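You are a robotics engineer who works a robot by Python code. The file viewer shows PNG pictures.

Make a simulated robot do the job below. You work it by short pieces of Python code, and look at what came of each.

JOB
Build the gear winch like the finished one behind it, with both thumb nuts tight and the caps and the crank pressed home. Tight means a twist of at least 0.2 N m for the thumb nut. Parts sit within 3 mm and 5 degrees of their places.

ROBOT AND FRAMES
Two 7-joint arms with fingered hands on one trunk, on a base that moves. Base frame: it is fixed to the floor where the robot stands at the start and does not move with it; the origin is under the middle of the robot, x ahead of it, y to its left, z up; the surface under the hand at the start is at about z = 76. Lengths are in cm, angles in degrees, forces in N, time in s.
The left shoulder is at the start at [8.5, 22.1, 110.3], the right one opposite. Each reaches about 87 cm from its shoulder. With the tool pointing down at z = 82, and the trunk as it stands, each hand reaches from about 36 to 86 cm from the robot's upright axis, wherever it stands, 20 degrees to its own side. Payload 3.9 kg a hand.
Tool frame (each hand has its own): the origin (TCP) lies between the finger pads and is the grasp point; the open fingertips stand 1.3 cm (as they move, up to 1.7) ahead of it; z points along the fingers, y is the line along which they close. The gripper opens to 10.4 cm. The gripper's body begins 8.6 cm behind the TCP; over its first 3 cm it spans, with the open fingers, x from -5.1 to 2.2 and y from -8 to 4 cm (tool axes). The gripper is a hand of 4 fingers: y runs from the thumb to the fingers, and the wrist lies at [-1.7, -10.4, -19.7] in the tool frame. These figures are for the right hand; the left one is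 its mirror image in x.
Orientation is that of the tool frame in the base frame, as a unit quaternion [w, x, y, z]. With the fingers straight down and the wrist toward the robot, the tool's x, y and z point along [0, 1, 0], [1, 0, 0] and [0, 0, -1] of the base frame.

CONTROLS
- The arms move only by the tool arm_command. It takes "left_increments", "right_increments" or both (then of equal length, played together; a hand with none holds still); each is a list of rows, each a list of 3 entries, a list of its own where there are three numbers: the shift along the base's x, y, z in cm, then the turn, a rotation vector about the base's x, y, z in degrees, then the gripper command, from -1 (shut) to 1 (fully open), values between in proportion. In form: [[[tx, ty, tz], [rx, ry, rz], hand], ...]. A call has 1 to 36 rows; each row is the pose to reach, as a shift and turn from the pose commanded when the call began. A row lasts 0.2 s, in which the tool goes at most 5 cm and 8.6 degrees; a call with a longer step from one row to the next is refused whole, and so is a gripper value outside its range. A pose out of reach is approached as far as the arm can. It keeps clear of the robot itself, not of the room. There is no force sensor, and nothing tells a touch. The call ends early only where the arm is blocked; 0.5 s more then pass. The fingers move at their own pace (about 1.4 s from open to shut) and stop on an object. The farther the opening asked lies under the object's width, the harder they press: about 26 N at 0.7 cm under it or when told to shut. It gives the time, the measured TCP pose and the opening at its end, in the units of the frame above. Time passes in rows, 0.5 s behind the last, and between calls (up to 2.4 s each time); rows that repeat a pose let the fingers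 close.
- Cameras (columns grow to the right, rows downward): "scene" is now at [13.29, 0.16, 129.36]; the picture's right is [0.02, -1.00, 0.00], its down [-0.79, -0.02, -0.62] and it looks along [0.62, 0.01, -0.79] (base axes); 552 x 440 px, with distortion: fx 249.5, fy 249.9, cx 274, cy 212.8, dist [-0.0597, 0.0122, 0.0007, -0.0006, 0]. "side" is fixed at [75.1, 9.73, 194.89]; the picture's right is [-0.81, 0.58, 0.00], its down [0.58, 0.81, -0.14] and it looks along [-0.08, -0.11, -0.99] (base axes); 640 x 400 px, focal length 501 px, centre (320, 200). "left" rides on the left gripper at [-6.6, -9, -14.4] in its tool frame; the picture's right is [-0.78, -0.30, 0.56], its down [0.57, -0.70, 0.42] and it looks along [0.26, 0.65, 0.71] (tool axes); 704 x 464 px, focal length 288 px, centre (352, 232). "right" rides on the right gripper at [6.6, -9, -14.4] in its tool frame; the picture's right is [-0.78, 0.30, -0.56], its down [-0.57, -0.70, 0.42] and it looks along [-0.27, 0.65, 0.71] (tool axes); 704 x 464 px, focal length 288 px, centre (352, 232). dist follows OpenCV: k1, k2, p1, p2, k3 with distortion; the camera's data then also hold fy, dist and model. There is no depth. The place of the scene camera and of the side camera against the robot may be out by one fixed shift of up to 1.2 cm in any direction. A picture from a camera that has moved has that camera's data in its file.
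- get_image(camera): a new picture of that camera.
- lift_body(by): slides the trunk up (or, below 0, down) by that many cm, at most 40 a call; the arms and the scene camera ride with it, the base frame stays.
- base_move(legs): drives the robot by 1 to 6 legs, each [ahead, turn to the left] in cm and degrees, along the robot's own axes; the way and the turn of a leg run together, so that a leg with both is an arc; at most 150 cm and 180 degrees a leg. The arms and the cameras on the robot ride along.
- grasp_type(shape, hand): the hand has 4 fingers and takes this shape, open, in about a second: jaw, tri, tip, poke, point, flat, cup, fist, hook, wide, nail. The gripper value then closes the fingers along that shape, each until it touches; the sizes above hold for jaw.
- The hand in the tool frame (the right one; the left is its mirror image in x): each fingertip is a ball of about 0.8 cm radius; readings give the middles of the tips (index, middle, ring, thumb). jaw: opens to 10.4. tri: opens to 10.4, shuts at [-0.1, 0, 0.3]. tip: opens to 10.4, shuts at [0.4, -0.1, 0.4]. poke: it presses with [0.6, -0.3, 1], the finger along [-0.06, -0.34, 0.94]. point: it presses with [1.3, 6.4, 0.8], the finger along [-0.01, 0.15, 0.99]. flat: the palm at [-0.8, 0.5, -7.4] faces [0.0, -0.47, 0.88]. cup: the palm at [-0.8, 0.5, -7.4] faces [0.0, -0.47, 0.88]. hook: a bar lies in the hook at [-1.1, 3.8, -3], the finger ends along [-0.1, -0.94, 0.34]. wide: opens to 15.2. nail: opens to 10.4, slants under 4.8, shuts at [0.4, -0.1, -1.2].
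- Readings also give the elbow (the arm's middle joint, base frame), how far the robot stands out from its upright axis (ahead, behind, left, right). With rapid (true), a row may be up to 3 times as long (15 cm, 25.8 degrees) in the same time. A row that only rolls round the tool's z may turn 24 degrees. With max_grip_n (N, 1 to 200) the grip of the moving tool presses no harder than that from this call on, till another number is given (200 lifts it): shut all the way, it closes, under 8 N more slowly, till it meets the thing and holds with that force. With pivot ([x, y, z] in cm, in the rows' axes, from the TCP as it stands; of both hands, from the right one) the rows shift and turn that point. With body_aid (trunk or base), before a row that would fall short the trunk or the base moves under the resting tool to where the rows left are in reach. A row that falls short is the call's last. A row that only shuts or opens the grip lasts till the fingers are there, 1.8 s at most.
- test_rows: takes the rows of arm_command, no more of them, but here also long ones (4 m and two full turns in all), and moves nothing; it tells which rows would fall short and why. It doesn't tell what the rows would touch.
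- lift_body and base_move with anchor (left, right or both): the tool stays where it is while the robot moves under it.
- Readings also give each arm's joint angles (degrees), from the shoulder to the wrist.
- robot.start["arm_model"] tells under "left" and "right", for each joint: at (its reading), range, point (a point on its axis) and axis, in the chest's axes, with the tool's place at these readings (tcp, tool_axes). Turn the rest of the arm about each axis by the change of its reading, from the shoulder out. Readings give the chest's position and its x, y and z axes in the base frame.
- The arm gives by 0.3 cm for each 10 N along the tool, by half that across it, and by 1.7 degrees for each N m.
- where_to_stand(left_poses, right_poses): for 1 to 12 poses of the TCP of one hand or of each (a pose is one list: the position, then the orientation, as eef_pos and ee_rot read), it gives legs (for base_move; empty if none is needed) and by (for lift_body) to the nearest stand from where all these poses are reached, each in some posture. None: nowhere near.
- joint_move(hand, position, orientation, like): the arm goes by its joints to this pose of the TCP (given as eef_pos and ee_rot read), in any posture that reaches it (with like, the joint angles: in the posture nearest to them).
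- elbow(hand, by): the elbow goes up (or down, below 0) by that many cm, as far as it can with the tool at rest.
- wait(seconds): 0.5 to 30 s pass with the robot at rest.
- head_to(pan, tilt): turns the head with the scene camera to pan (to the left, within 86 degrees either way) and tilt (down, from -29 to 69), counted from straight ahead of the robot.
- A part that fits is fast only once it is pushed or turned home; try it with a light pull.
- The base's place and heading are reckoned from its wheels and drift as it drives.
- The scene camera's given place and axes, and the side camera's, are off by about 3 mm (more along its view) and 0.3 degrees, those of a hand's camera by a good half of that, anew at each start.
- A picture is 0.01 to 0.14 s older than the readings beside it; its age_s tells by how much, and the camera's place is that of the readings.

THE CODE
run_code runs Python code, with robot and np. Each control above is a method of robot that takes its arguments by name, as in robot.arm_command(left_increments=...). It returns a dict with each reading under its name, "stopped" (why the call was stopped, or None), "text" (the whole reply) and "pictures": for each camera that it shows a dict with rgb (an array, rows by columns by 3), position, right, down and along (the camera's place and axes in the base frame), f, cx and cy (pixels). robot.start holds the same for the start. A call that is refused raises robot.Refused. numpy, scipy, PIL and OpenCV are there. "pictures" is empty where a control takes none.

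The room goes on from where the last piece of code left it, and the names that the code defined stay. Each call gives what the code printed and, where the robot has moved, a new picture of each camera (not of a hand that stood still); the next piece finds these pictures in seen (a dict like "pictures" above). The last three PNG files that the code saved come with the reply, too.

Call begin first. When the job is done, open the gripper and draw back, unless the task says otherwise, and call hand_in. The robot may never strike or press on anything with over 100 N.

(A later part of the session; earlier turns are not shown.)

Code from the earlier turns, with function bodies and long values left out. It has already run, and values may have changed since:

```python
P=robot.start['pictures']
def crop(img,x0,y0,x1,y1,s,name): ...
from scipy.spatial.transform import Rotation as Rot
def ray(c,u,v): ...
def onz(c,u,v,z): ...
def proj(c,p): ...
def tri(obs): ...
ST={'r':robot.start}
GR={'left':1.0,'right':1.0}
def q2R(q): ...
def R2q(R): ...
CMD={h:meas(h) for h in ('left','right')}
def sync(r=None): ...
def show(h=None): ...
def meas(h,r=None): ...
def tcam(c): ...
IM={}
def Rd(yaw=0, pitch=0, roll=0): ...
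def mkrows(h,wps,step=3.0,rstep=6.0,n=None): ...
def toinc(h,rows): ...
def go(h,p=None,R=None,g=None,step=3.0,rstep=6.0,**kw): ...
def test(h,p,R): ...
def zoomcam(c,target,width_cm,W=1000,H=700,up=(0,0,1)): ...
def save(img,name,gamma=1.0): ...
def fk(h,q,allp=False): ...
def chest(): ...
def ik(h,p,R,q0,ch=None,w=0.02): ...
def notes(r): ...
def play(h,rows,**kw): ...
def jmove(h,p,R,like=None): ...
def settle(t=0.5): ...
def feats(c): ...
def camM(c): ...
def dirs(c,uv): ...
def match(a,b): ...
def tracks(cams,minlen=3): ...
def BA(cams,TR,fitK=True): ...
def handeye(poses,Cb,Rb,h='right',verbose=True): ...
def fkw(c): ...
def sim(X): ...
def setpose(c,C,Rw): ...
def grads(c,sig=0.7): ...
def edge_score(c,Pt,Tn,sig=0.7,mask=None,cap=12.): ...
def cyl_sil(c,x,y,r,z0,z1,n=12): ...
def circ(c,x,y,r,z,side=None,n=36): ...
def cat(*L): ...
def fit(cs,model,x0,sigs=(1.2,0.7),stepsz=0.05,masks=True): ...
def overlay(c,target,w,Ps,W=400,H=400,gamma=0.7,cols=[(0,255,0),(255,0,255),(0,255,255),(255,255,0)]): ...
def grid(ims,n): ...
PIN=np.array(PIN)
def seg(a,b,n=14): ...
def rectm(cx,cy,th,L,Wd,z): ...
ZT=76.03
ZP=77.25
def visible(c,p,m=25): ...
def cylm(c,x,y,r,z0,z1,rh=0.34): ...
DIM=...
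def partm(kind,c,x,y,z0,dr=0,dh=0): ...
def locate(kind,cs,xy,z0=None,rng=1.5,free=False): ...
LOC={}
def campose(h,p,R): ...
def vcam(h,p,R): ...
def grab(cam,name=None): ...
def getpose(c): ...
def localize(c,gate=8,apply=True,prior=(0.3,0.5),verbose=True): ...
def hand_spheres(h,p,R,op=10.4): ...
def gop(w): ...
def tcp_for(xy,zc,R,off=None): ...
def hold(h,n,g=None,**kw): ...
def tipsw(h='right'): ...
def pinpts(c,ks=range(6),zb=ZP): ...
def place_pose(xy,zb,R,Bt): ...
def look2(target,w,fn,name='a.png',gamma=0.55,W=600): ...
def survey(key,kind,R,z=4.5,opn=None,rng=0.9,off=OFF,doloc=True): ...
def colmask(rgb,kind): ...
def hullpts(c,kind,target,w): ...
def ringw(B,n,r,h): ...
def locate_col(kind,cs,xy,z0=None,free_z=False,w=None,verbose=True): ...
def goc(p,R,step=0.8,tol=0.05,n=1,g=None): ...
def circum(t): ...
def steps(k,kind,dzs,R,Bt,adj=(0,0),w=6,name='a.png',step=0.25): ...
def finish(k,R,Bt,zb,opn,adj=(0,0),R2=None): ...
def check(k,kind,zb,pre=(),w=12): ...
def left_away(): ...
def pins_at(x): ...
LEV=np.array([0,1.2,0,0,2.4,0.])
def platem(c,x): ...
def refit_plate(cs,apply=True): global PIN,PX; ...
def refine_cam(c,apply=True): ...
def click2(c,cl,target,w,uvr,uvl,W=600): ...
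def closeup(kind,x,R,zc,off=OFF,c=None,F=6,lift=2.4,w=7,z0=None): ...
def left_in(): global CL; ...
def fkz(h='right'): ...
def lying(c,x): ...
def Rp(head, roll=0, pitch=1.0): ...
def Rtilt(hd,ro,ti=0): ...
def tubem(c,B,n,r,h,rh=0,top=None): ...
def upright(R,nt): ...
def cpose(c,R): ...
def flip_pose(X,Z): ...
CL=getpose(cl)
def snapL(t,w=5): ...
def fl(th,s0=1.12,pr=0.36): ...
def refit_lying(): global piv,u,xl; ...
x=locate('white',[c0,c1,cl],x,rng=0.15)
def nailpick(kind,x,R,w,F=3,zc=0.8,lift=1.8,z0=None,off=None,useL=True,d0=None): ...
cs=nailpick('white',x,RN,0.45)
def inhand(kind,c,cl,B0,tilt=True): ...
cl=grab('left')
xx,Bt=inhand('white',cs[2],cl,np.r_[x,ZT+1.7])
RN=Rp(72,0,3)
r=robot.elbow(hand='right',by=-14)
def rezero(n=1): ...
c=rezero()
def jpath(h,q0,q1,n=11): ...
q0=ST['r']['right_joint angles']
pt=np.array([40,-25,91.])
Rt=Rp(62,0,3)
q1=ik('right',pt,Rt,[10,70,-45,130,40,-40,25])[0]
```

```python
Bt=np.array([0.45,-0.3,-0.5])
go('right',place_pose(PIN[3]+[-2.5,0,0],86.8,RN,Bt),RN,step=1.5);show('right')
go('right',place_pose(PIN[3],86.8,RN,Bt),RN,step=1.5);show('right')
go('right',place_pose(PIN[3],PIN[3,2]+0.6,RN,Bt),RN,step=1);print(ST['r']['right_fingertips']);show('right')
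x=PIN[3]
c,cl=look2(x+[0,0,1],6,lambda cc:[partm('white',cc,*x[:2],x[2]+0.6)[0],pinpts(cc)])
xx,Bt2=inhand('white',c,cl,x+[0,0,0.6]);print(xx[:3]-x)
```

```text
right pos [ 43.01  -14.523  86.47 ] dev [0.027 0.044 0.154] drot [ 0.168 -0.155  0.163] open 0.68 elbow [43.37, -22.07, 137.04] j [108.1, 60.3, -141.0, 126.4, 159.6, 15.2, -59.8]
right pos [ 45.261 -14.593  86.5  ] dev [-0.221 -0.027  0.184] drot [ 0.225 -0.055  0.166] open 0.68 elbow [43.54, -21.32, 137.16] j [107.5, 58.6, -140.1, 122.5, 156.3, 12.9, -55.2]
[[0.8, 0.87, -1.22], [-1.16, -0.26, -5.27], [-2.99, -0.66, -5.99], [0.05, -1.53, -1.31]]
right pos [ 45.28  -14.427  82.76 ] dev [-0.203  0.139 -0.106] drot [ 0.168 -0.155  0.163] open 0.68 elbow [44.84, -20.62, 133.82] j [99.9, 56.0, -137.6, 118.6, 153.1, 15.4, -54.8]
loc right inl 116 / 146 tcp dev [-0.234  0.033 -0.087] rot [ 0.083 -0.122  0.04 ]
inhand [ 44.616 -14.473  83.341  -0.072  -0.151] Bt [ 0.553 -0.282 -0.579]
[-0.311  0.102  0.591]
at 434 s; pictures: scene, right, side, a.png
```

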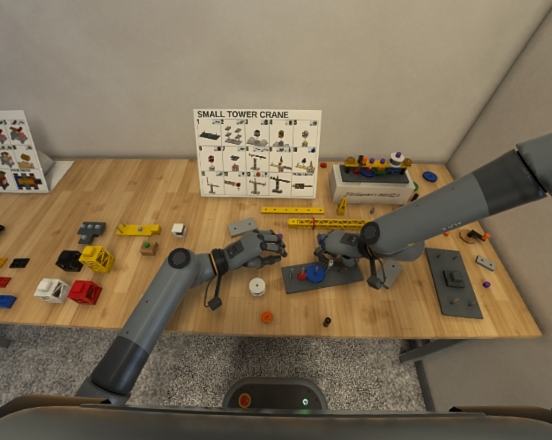

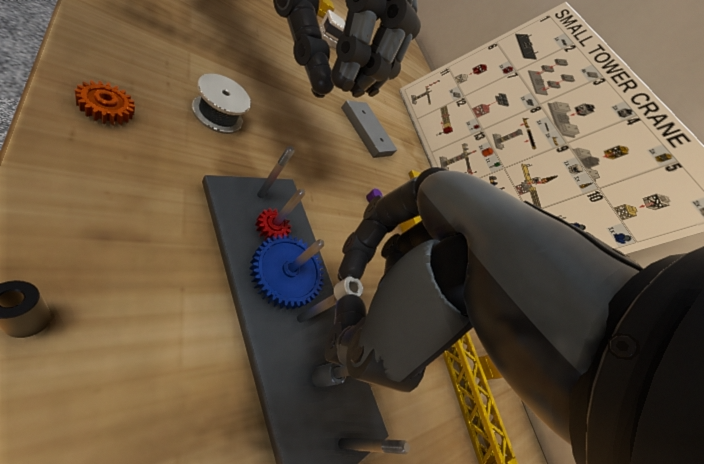

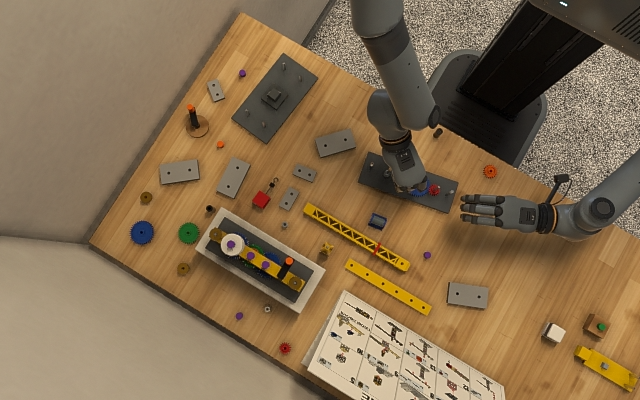

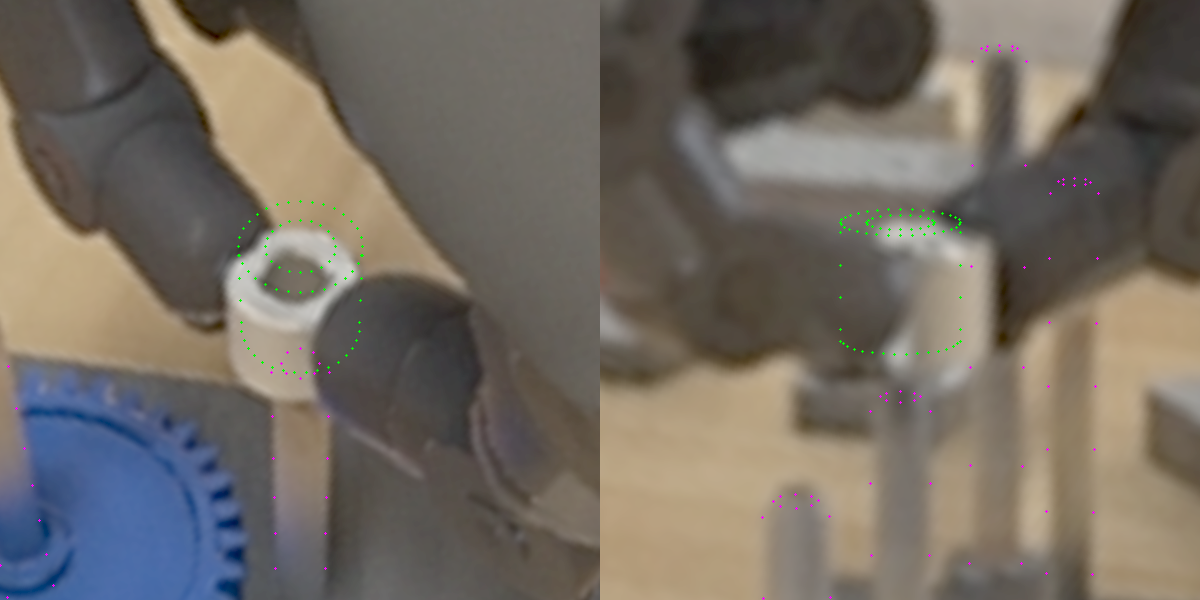

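```python
pt=click2(c,cl,x+[0,0,1],6,(294,277),(930,236));print(pt-x)
B=pt-[0,0,1.2]+[0.08,0.02,0]
Bt=CMD['right'][1].inv().apply(B-CMD['right'][0]);print(Bt)
RN=Rot.from_euler('y',4,degrees=True)*RN
go('right',place_pose(x,x[2]+0.3,RN,Bt),RN,step=0.2,rstep=1.5)
c,cl=look2(x+[0,0,0.7],5,lambda cc:[partm('white',cc,*x[:2],x[2]+0.3)[0],pinpts(cc)])
```

```text
pt [ 44.625 -14.628  84.428] res [array([-0. ,  0.4]), array([-0.3, -0.3])]
[-0.303 -0.053  1.678]
[ 0.614 -0.461 -0.386]
loc right inl 134 / 179 tcp dev [-0.151 -0.025  0.097] rot [ 0.01  -0.221 -0.013]
at 435 s; pictures: scene, right, side, a.png
```

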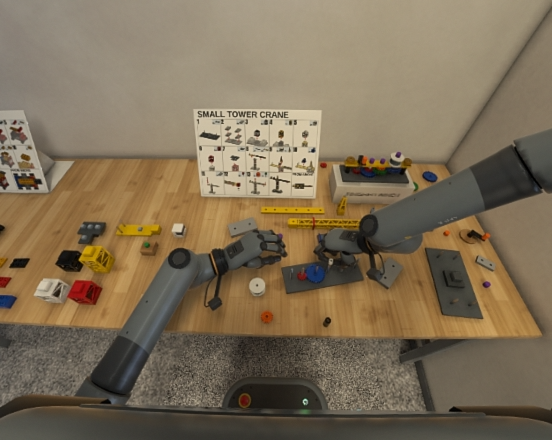

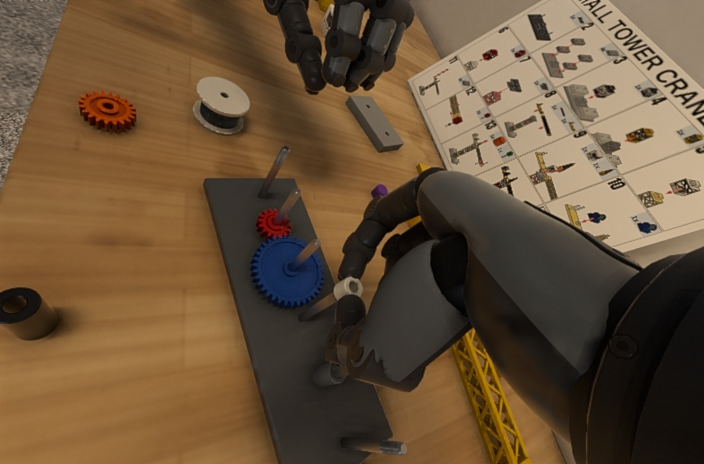

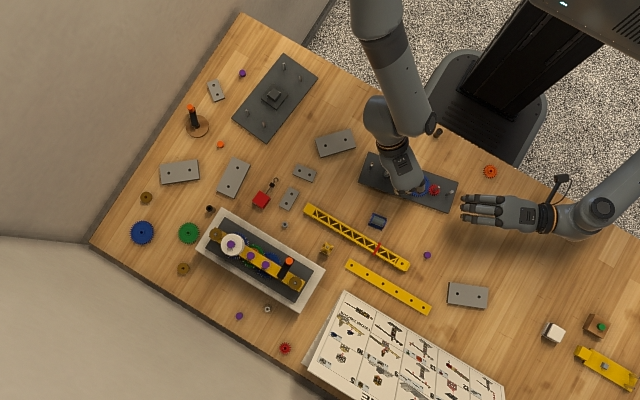

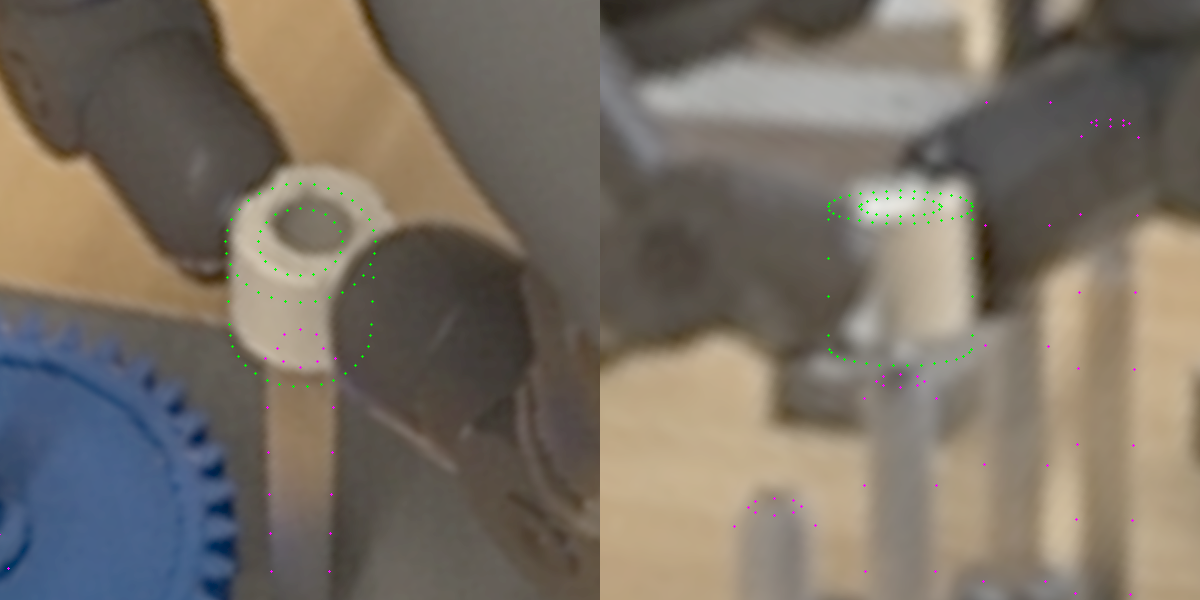

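```python
adj=np.array([-0.02,0.07])
steps(3,'white',(0.0,-0.4,-0.9),RN,Bt,adj=adj,w=5,step=0.2)
```

```text
0.0 [[0.8, 0.87, -1.22], [-1.16, -0.26, -5.27], [-2.99, -0.66, -5.99], [0.05, -1.53, -1.31]] (array([ 0.134, -0.239]), np.float64(1.293767357915639))
loc right inl 140 / 176 tcp dev [-0.107  0.021 -0.033] rot [ 0.023 -0.262  0.024]
-0.4 [[0.8, 0.87, -1.22], [-1.16, -0.26, -5.27], [-2.99, -0.66, -5.99], [0.07, -1.34, -1.44]] (array([ 0.06 , -0.111]), np.float64(1.2289460969607797))
loc right inl 124 / 165 tcp dev [-0.159 -0.032  0.002] rot [ 0.008 -0.182  0.026]
-0.9 [[0.8, 0.84, -1.18], [-1.16, -0.26, -5.27], [-2.99, -0.66, -5.99], [0.07, -1.34, -1.44]] (array([ 0.051, -0.121]), np.float64(1.2187805999697359))
loc right inl 126 / 168 tcp dev [-0.151 -0.047  0.129] rot [ 0.053 -0.316  0.027]
at 437 s; pictures: scene, right, side, a.png
```

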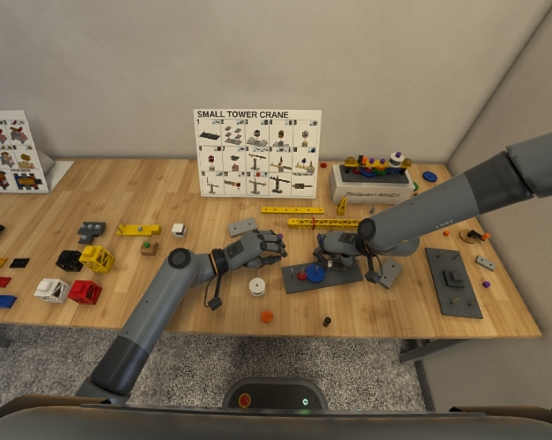

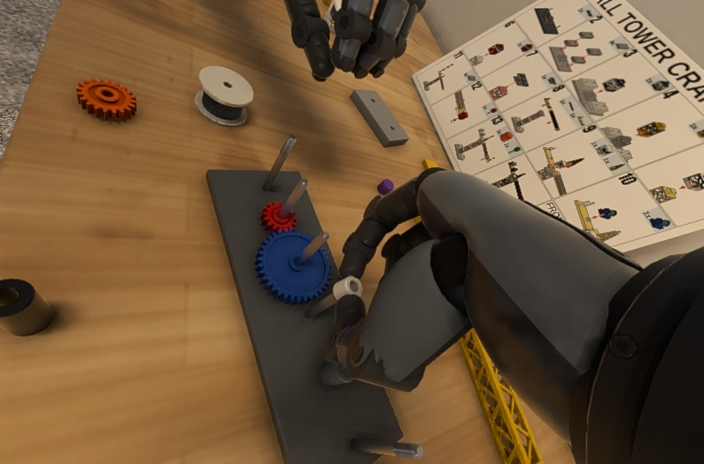

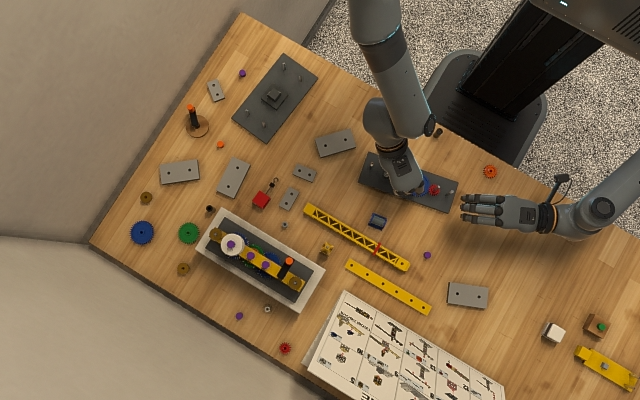

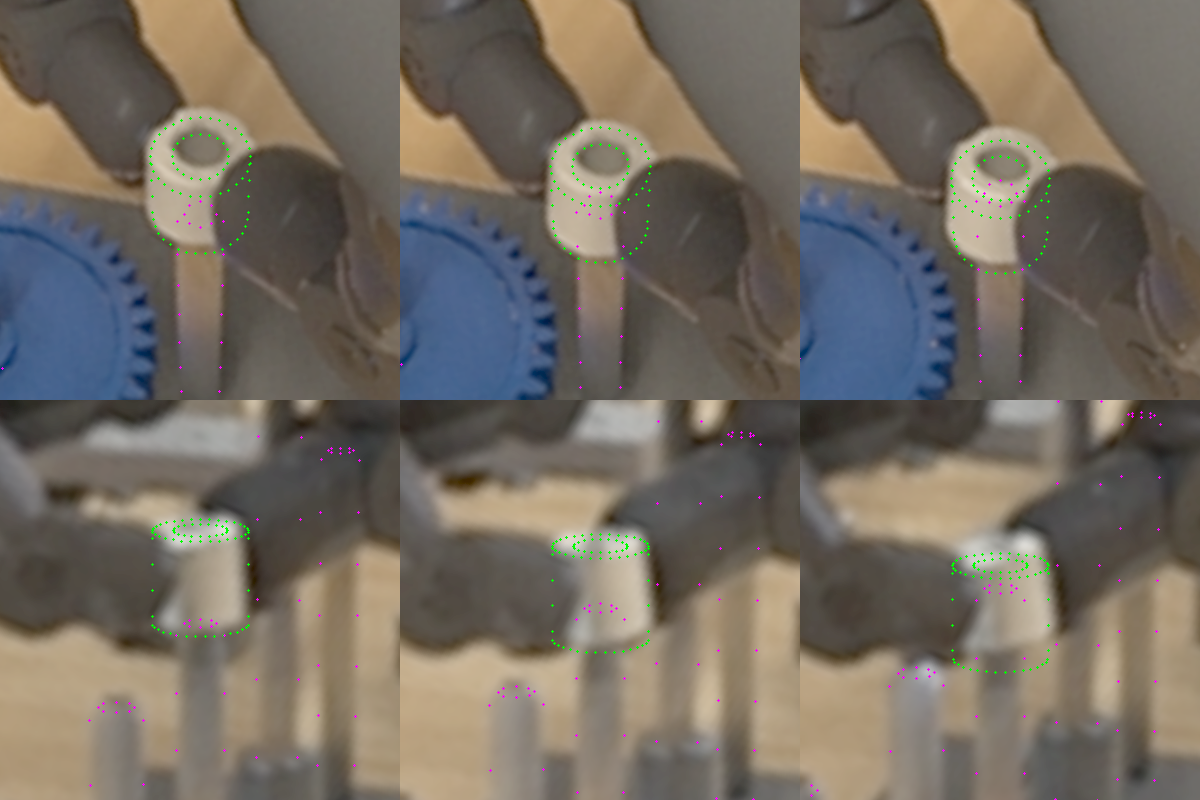

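```python
RN=Rot.from_euler('y',-3,degrees=True)*RN
adj=np.array([-0.06,0.09])
steps(3,'white',(-0.9,-1.3,-1.8),RN,Bt,adj=adj,w=5,step=0.2)
```

```text
-0.9 [[0.8, 0.84, -1.18], [-1.16, -0.26, -5.27], [-2.99, -0.66, -5.99], [0.06, -1.5, -1.33]] (array([ 0.111, -0.229]), np.float64(1.2717883704039077))
loc right inl 129 / 166 tcp dev [-0.134 -0.073  0.076] rot [ 0.082 -0.328  0.054]
-1.3 [[0.8, 0.84, -1.18], [-1.16, -0.26, -5.27], [-2.99, -0.66, -5.99], [0.06, -1.5, -1.33]] (array([ 0.111, -0.229]), np.float64(1.2717883704039077))
loc right inl 119 / 158 tcp dev [-0.165 -0.01  -0.042] rot [ 0.097 -0.304 -0.002]
-1.8 [[0.8, 0.84, -1.18], [-1.16, -0.26, -5.27], [-2.99, -0.66, -5.99], [0.06, -1.5, -1.33]] (array([ 0.111, -0.229]), np.float64(1.2717883704039077))
loc right inl 136 / 173 tcp dev [-0.156 -0.03   0.098] rot [ 0.107 -0.299  0.046]
at 439 s; pictures: scene, right, side, a.png
```

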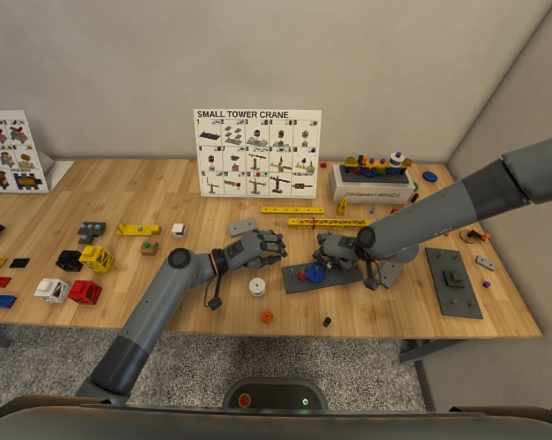

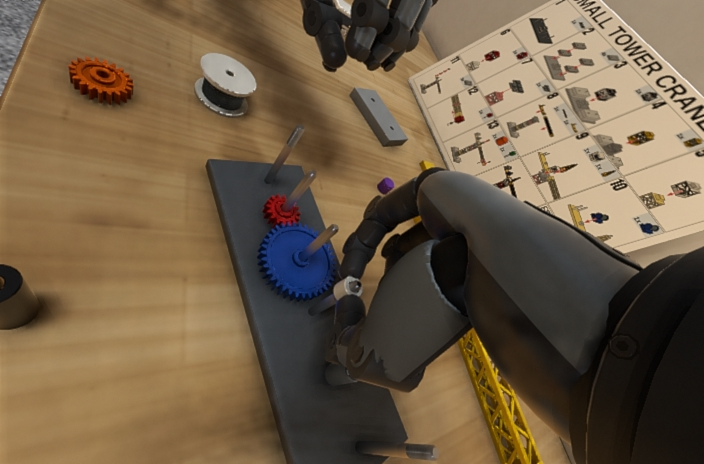

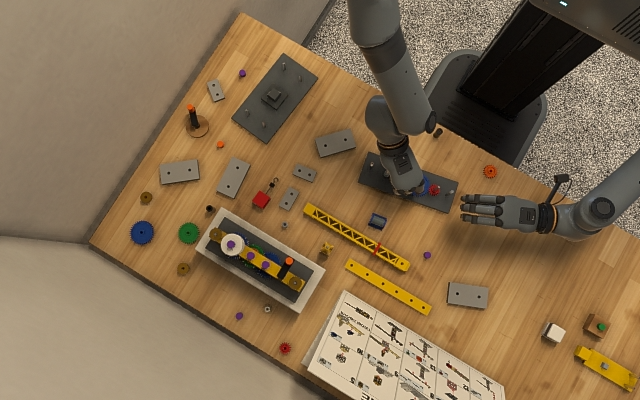

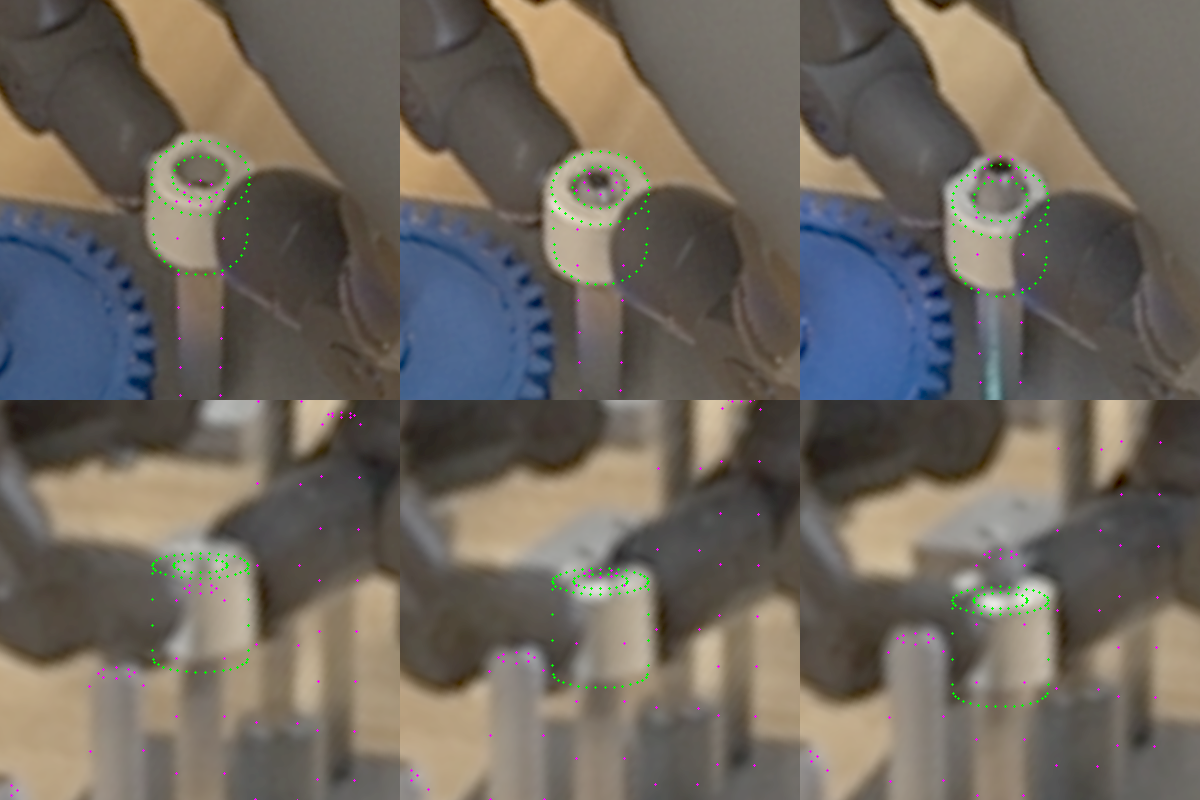

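```python
hold('right',1,gop(1.6));hold('right',3)
go('right',CMD['right'][0]+[0,0,7],step=1.0)
c=grab('right');localize(c);cl=grab('left');setpose(cl,*CL);x=PIN[3]
save(grid([overlay(cc,np.r_[x[:2],80],11,[partm('white',cc,*x[:2],ZP)[0],pinpts(cc)],550,550,0.55) for cc in(c,cl)],2),'a.png')
q0=ST['r']['right_joint angles'];print(q0)
pt=np.array([48,-26,96.]);Rt=Rd(30)
q1=ik('right',pt,Rt,[10,70,-45,130,40,-40,25])[0];print(q1)
for p,R,e in jpath('right',q0,q1): print(p.round(1),R.apply([0,0,1]).round(2),e.round(0))
```

```text
loc right inl 95 / 113 tcp dev [-0.103  0.     0.102] rot [ 0.098 -0.261  0.03 ]
[110.6, 58.3, -141.5, 123.3, 155.1, 11.6, -51.7]
[ -2.188  71.826 -13.399 132.761  56.54  -55.509  16.32 ]
[ 45.6 -14.4  87.7] [ 0.02  0.04 -1.  ] [ 31. -37. 138.]
[41.2 -7.2 87.2] [-0.12  0.19 -0.97] [ 32. -38. 134.]
[38.  -2.  88.3] [-0.23  0.29 -0.93] [ 32. -40. 130.]
[36.3  1.4 90.1] [-0.29  0.36 -0.89] [ 31. -41. 126.]
[36.2  2.8 92. ] [-0.31  0.4  -0.86] [ 29. -43. 123.]
[37.5  2.4 93.5] [-0.3   0.41 -0.86] [ 26. -44. 120.]
[39.8  0.1 94.4] [-0.25  0.4  -0.88] [ 23. -46. 117.]
[42.5 -4.  94.7] [-0.18  0.35 -0.92] [ 20. -47. 116.]
[45.2 -9.9 94.8] [-0.1   0.27 -0.96] [ 16. -48. 115.]
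[ 47.2 -17.4  95.1] [-0.04  0.15 -0.99] [ 13. -49. 115.]
[ 48. -26.  96.] [-0.  0. -1.] [  9. -50. 115.]
at 443 s; pictures: scene, right, side, a.png
```

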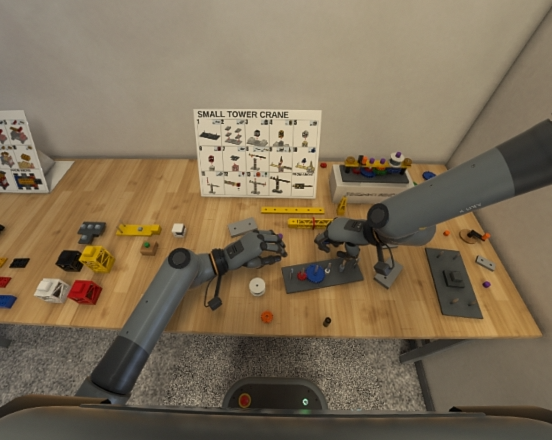

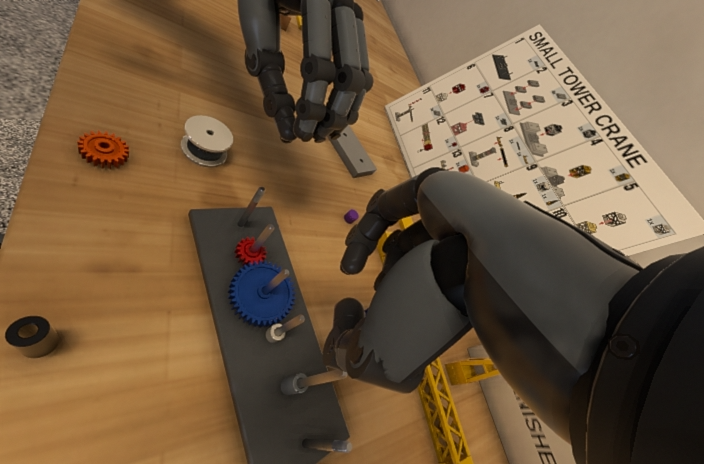

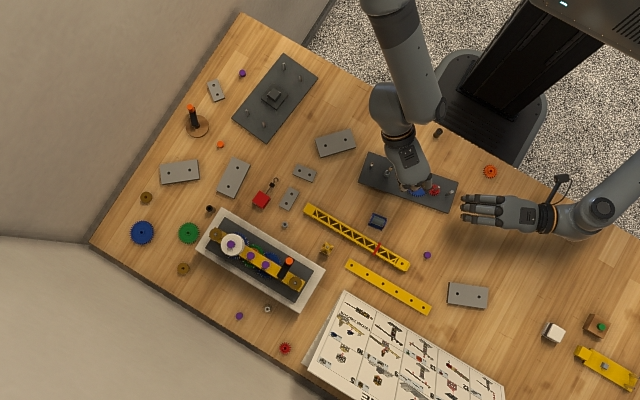

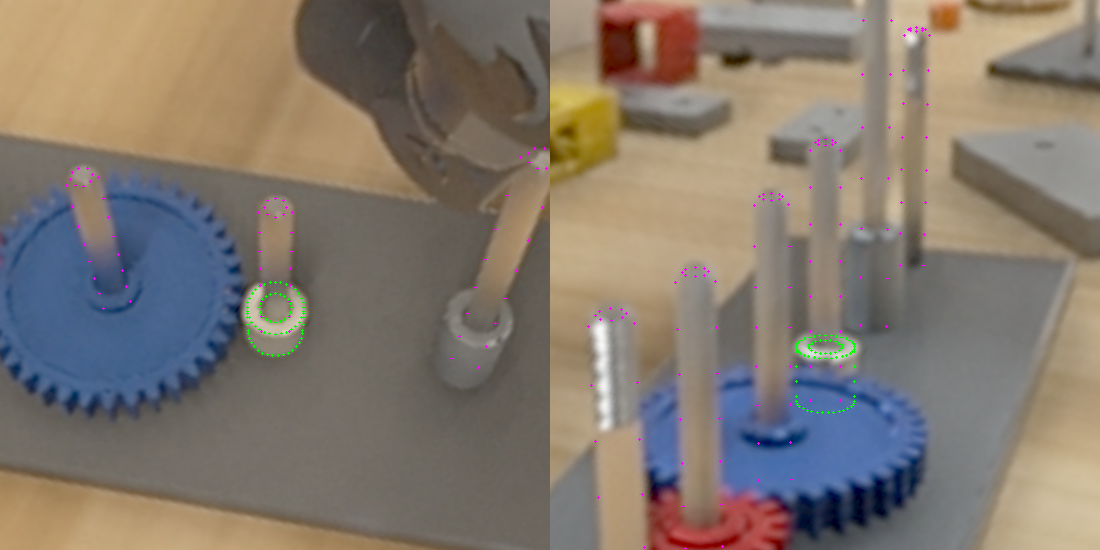

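```python
LEV[3]=1.2
left_away()
go('right',[54,-27,94],Rd(60),step=2);show('right')
q0=ST['r']['right_joint angles']
pt=np.array([56,-30,98.]);Rt=Rd(25)
q1=ik('right',pt,Rt,[10,70,-45,130,40,-40,25])[0];print(q1)
for p,R,e in jpath('right',q0,q1): print(p.round(1),R.apply([0,0,1]).round(2),e.round(0))
```

```text
right pos [ 53.946 -27.077  94.05 ] dev [-0.054 -0.077  0.05 ] drot [-0.003 -0.513 -0.123] open 1.57 elbow [39.45, -32.71, 134.79] j [97.0, 82.9, -118.8, 107.9, 134.9, -26.4, -51.7]
[ 18.738  78.221 -27.235 117.946  66.616 -51.112  16.734]
[ 53.9 -27.   94. ] [ 0.01 -0.   -1.  ] [ 23. -46. 135.]
[ 53.4 -24.9  93.3] [-0.03  0.01 -1.  ] [ 24. -46. 133.]
[ 53.1 -23.3  93. ] [-0.07  0.02 -1.  ] [ 24. -46. 131.]
[ 52.9 -22.1  92.8] [-0.09  0.02 -1.  ] [ 23. -47. 129.]
[ 53.  -21.4  93. ] [-0.1   0.03 -0.99] [ 23. -47. 127.]
[ 53.3 -21.2  93.3] [-0.1   0.03 -0.99] [ 22. -48. 126.]
[ 53.8 -21.6  93.8] [-0.1   0.03 -0.99] [ 21. -48. 124.]
[ 54.4 -22.7  94.6] [-0.08  0.03 -1.  ] [ 20. -49. 122.]
[ 55.  -24.5  95.5] [-0.06  0.02 -1.  ] [ 18. -49. 121.]
[ 55.6 -26.9  96.6] [-0.03  0.02 -1.  ] [ 17. -49. 120.]
[ 56. -30.  98.] [-0.  0. -1.] [ 15. -50. 119.]
at 449 s; pictures: scene, right, left, side
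```

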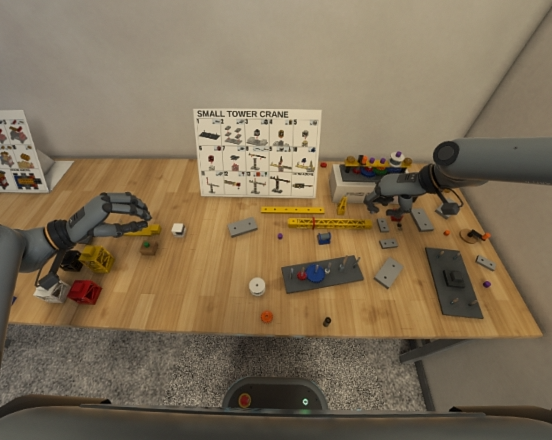

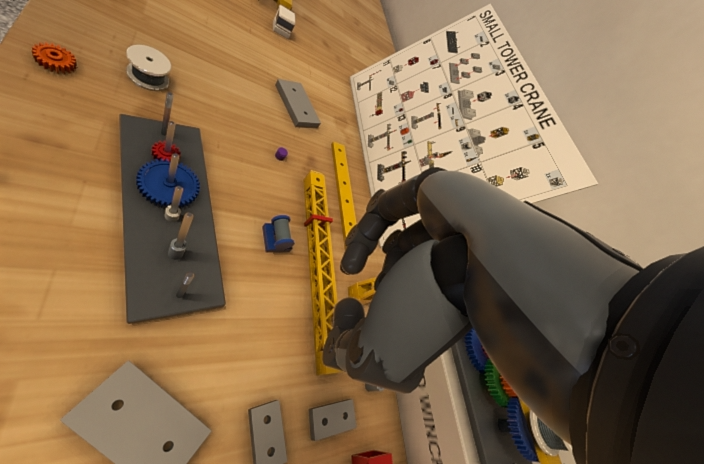

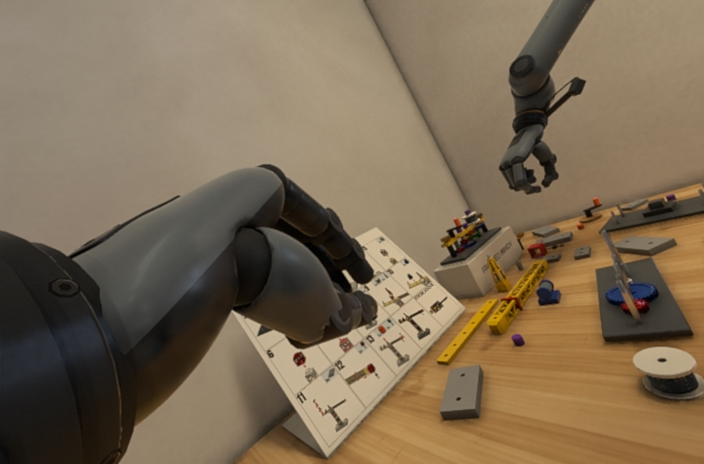

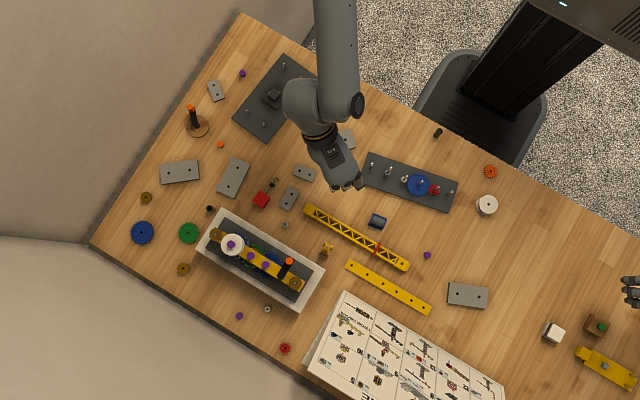

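```python
jmove('right',pt,Rt,q1);show('right')
ST['r']=robot.grasp_type(shape='tri',hand='right');GR['right']=1;hold('right',1,gop(1.0));hold('right',2)
vs=[([58,-32,92],Rd(10)),([62,-38,92],Rd(10,-10)),([62,-44,90],Rd(0)),([64,-50,92],Rd(-15)),([62,-55,92],Rd(-30,5)),([56,-56,92],Rd(-35,-5)),([48,-58,92],Rd(-40,-10)),([44,-52,92],Rd(-45,-10))]
for p,R in vs: print(p,test('right',p,R).split('\n')[0][:150],ik('right',p,R,ST['r']['right_joint angles'])[3])
```

```text
[] None
right pos [ 56.083 -29.97   97.97 ] dev [ 0.083  0.03  -0.03 ] drot [ 0.08   0.082 -0.174] open 1.57 elbow [33.56, -39.62, 118.89] j [18.4, 77.2, -27.0, 117.6, 65.9, -51.6, 16.6]
[58, -32, 92] every row is in reach [ 16.219 -49.143 117.846]
[62, -38, 92] every row is in reach [ 21.577 -47.472 120.015]
[62, -44, 90] every row is in reach [ 17.465 -48.742 117.893]
[64, -50, 92] every row is in reach [ 19.005 -48.37  118.729]
[62, -55, 92] every row is in reach [ 16.386 -49.164 118.122]
[56, -56, 92] every row is in reach [ 14.327 -50.515 122.841]
[48, -58, 92] every row is in reach [  9.949 -51.092 128.071]
[44, -52, 92] every row is in reach [  9.136 -50.084 133.292]
at 456 s; pictures: scene, right, side
```

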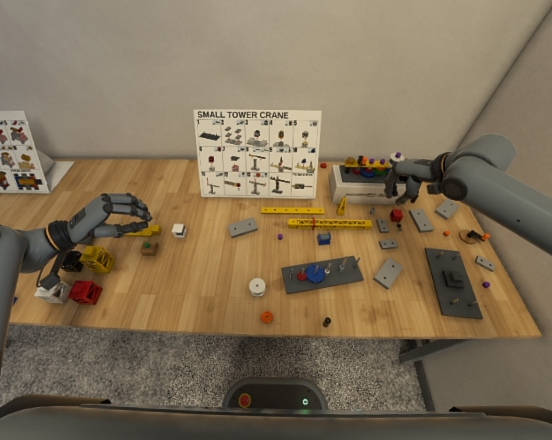

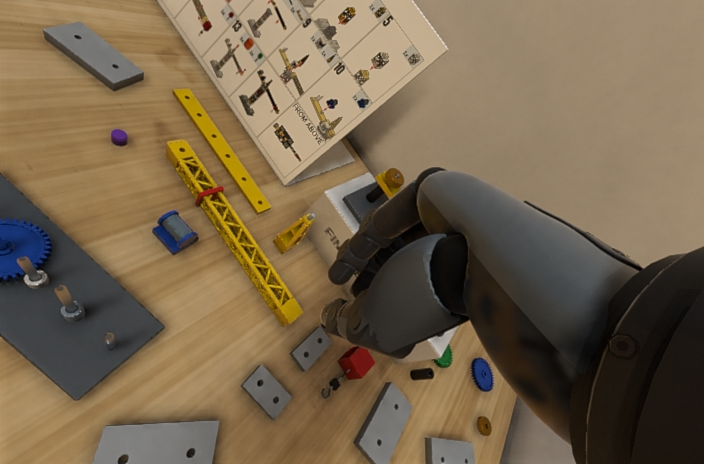

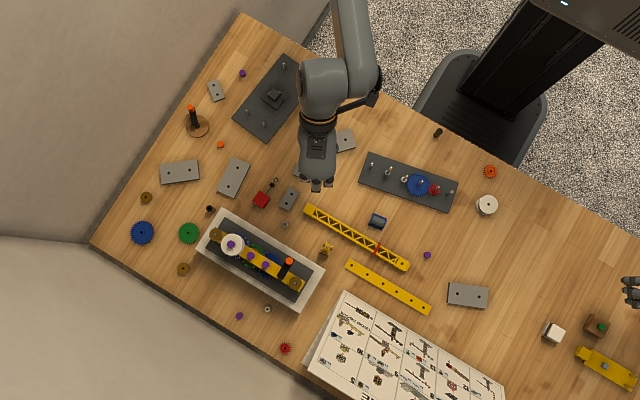

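```python
ims=[]
for i,(p,R) in enumerate(vs[:7]):
    go('right',p,R,step=2.5);settle();c=grab('right','r%d'%i);localize(c,apply=False);ims.append(c['rgb'])
show('right')
go('right',[54,-44,94],Rd(0),step=2.5)
save(grid([ims[i] for i in(1,3,4,6)],2),'a.png',0.8)
```

```text
loc right inl 65 / 133 tcp dev [-0.169  0.29   0.083] rot [-0.021 -0.057 -0.354]
loc right inl 16 / 29 tcp dev [ 0.014  0.09  -0.1  ] rot [-0.142 -0.049  0.073]
loc right inl 5 / 13 tcp dev [ 0.467 -0.058 -0.429] rot [0.682 0.109 0.916]
few matches 8
few matches 1
few matches 1
few matches 0
right pos [ 48.098 -58.114  92.12 ] dev [ 0.098 -0.114  0.12 ] drot [-0.047 -0.165  0.057] open 0.78 elbow [27.32, -43.66, 121.41] j [-9.5, 85.5, -9.6, 100.1, 58.0, -56.0, 59.1]
at 470 s; pictures: scene, right, side, a.png
```

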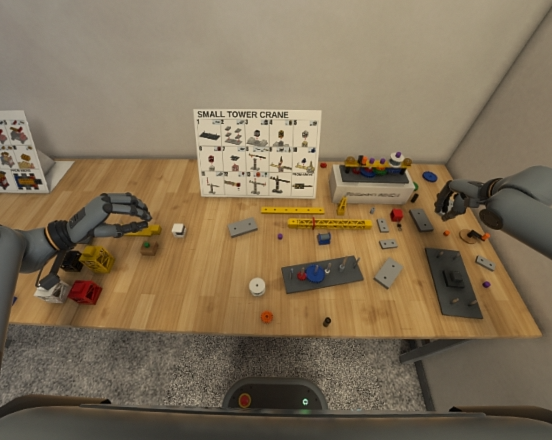

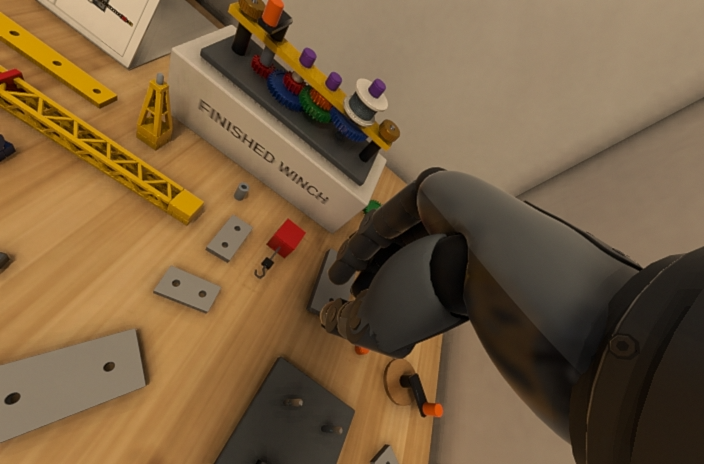

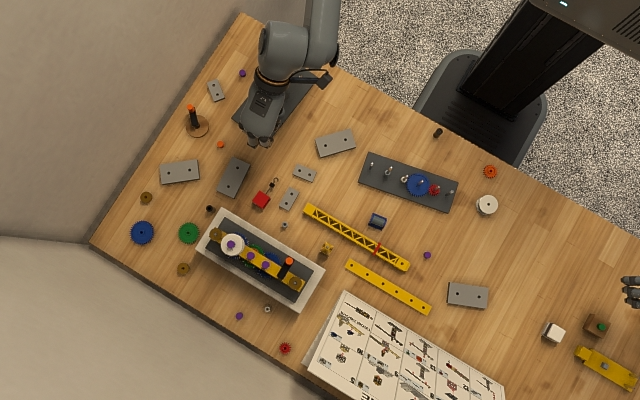

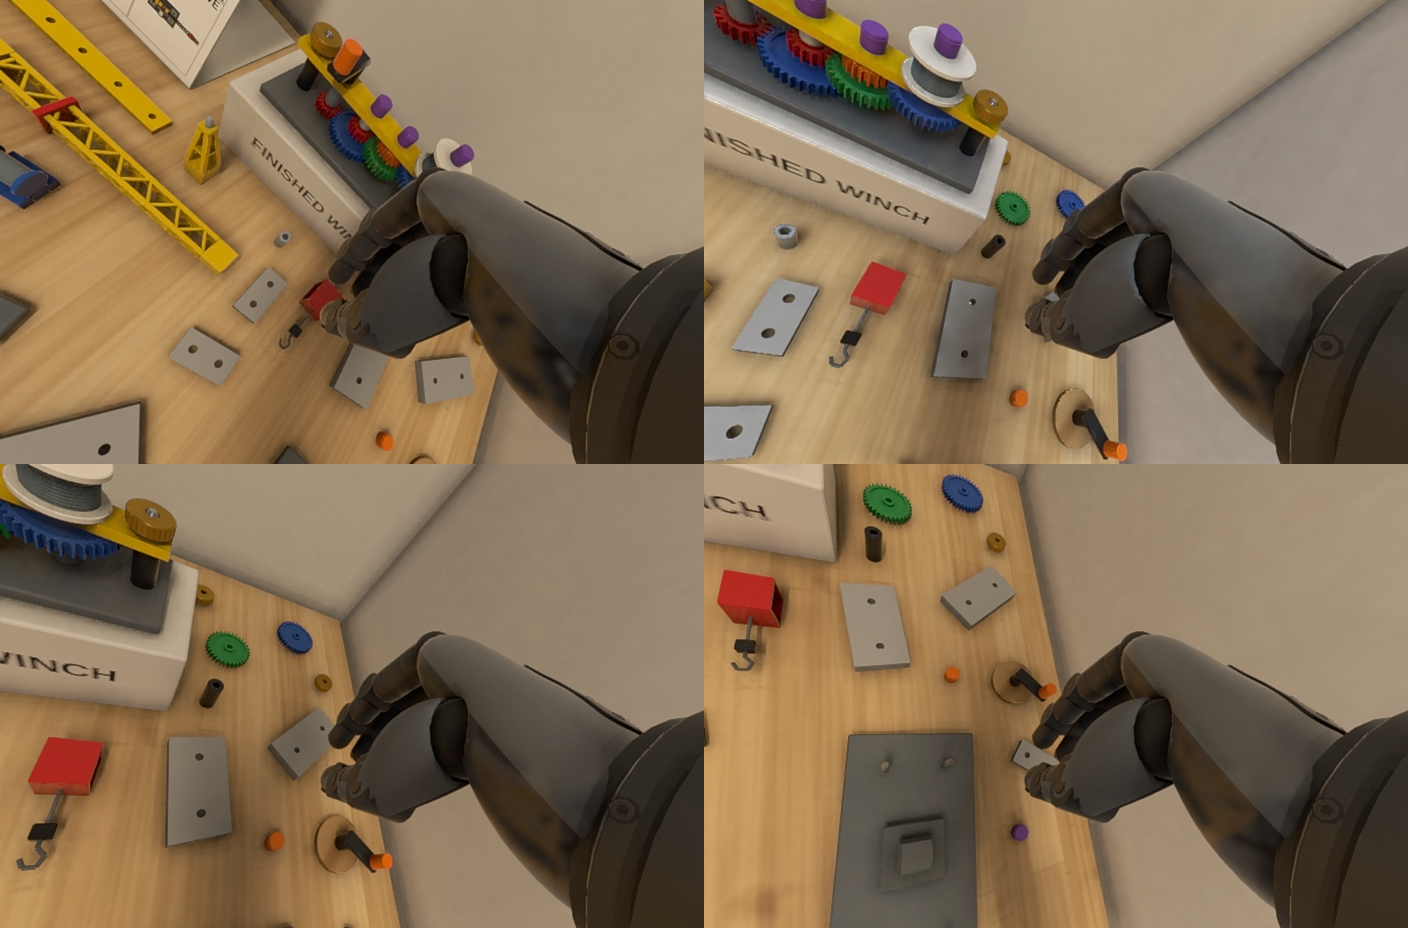

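```python
SS=tcam(P['side']);
# shift of side camera from known points
print([ (onz(SS,u,v,85)[:2]+[0.8,0.5]).round(1) for u,v in((222,208),(325,271),(299,312),(196,249))])
rc=[IM['r%d'%i] for i in range(7)]
def boxm(c,x):
    a,l,th,L,Wd,zt=x;u=np.array([-np.sin(np.radians(th)),np.cos(np.radians(th)),0]);v=np.array([u[1],-u[0],0]);o=np.array([a,l,zt])
    K=[o+u*L/2*s+v*Wd/2*t for s,t in((1,-1),(-1,-1),(-1,1),(1,1))];dn=np.array([0,0,ZT-zt])
    return cat(seg(K[0],K[1],30),seg(K[1],K[2]),seg(K[3],K[0]),seg(K[0]+dn,K[1]+dn,30),seg(K[0],K[0]+dn),seg(K[1],K[1]+dn))
xb=fit(rc+[IM['pl2']],boxm,[77.2,-32.8,-4,26.5,10.8,85],sigs=(4,2,1.2),stepsz=0.3);print(xb)
for k,kind in[('grey2','grey'),('blackpost2','post')]:
    p=np.r_[LOC[k],77];v=sorted([c for c in rc if visible(c,p)],key=lambda c:np.linalg.norm(c['position']-p));LOC[k]=locate(kind,v,LOC[k],rng=0.9);print(k,LOC[k],len(v))
for k,kind in[('green','green'),('blue2','blue'),('nut1','nut'),('purple2','cap')]:
    p=np.r_[LOC[k],77];v=[c for c in rc if visible(c,p,20)];print(k,len(v))
    if v: LOC[k]=locate_col(kind,v,LOC[k])[:2]
ims=[overlay(c,[76,-40,82],40,[boxm(c,xb)[0]]+[partm(kd,c,*LOC[k],ZT)[0] for k,kd in(('grey2','grey'),('blackpost2','post'),('green','green'))],700,500) for c in(rc[1],rc[3])]
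save(grid(ims,2),'a.png')
print('table corner',tri([(rc[4],342,620-464),(rc[6],1017-704,472-464)]))
print('wall corner pts',[ray(rc[4],*q) for q in((345,612-464),(470,470-464))])
```

```text
[array([ 72.8, -46.4]), array([ 73. , -19.8]), array([ 83.4, -20.1]), array([ 83.4, -46.4])]
[ 77.847 -33.39   -0.944  26.983   7.375  84.824]
grey2 [ 68.223 -33.416] 3
blackpost2 [ 73.822 -50.17 ] 4
green 4
col fit [ 81.337 -51.996  -0.193   0.   ] inl 0.41
blue2 3
col fit [ 86.703 -61.4    -0.281   0.   ] inl 0.41
nut1 3
col fit [ 79.046 -65.013  -0.109   0.   ] inl 0.66
purple2 1
col fit [ 41.453 -61.43   -0.075   0.   ] inl 0.92
table corner (array([ 91.786, -69.657,  78.686]), [array([-0.1,  0.1]), array([ 0.1, -0.2])])
wall corner pts [(array([ 56.662, -44.344, 105.597]), array([ 0.706, -0.497, -0.505])), (array([ 56.662, -44.344, 105.597]), array([ 0.811, -0.584, -0.027]))]
at 470 s; pictures: a.png
```

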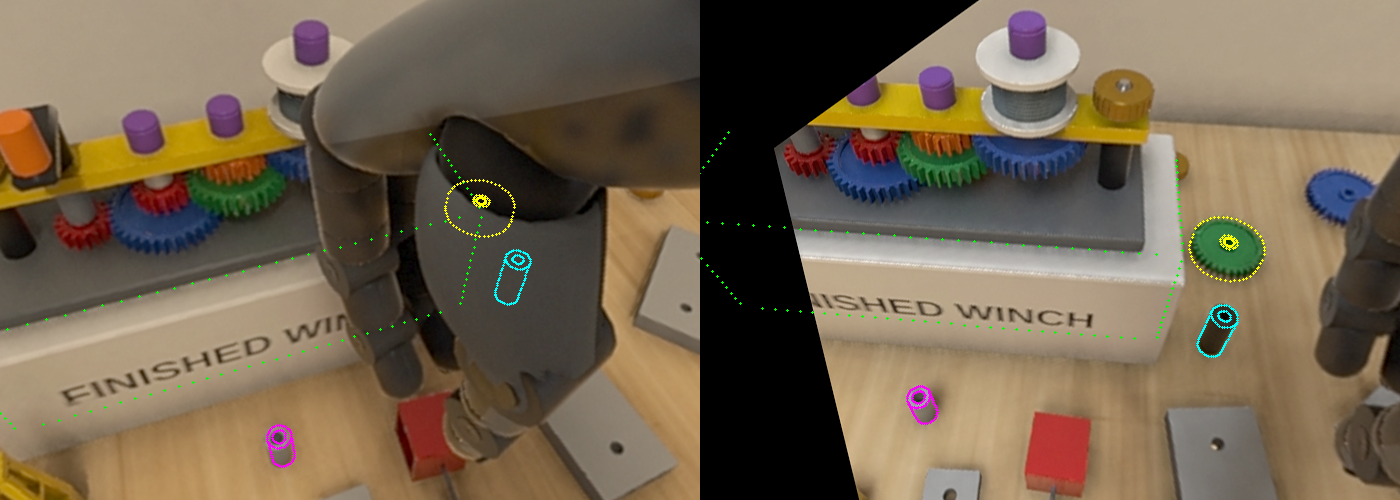

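```python
print('BR bottom',[onz(rc[i],u,v,ZT).round(1) for i,u,v in((3,258,252),(4,172,246),(6,132,98))])
print('FL top',onz(rc[1],232,80,85),'FL bottom',onz(rc[1],222,142,ZT),'BR top',onz(rc[3],302,139,85),onz(rc[4],197,105,85))
print('table corner',onz(rc[4],342,156,ZT),onz(rc[6],313,8,ZT))
print('table right edge',onz(rc[6],404,460,ZT),onz(rc[4],400,460,ZT),'back edge',onz(rc[4],200,107,ZT),onz(rc[3],310,136,ZT))
# wall corner: vertical line seen from several views
def vline(obs):
    A=[];b=[]
    for c,u,v in obs:
        o,d=ray(c,u,v);n=np.array([-d[1],d[0]]);n/=np.linalg.norm(n);A.append(n);b.append(n@o[:2])
    return np.linalg.lstsq(np.array(A),np.array(b),rcond=None)[0]
print('wall corner',vline([(rc[4],470,6),(rc[3],690,3),(IM['r2'],704,96)][:2]+[(IM['pl2'],555,16),(tcam(P['right']),495,2),(tcam(P['scene']),356,40)]))
ims=[overlay(rc[6],[58.6,-64.3,78],10,[[58.6,-64.3,76]],500,500),overlay(rc[4],[58.6,-64.3,78],10,[[58.6,-64.3,76]],500,500),overlay(rc[4],np.r_[LOC['nut1'],77],7,[np.r_[LOC['nut1'],76]],500,500),overlay(rc[6],np.r_[LOC['nut1'],77],7,[np.r_[LOC['nut1'],76]],500,500)]
save(grid(ims,2),'a.png')
```

```text
BR bottom [array([ 72.9, -47.4,  76. ]), array([ 72.2, -47.1,  76. ]), array([ 72.1, -46.6,  76. ])]
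FL top [ 72.784 -19.898  85.   ] FL bottom [ 72.434 -20.613  76.03 ] BR top [ 83.055 -46.58   85.   ] [ 82.733 -46.684  85.   ]
table corner [ 95.306 -72.197  76.03 ] [ 95.775 -71.508  76.03 ]
table right edge [ 28.916 -70.45   76.03 ] [ 49.566 -71.094  76.03 ] back edge [ 93.915 -48.086  76.03 ] [ 95.484 -49.857  76.03 ]
wall corner [ 97.347 -73.764]
at 470 s; pictures: a.png
```

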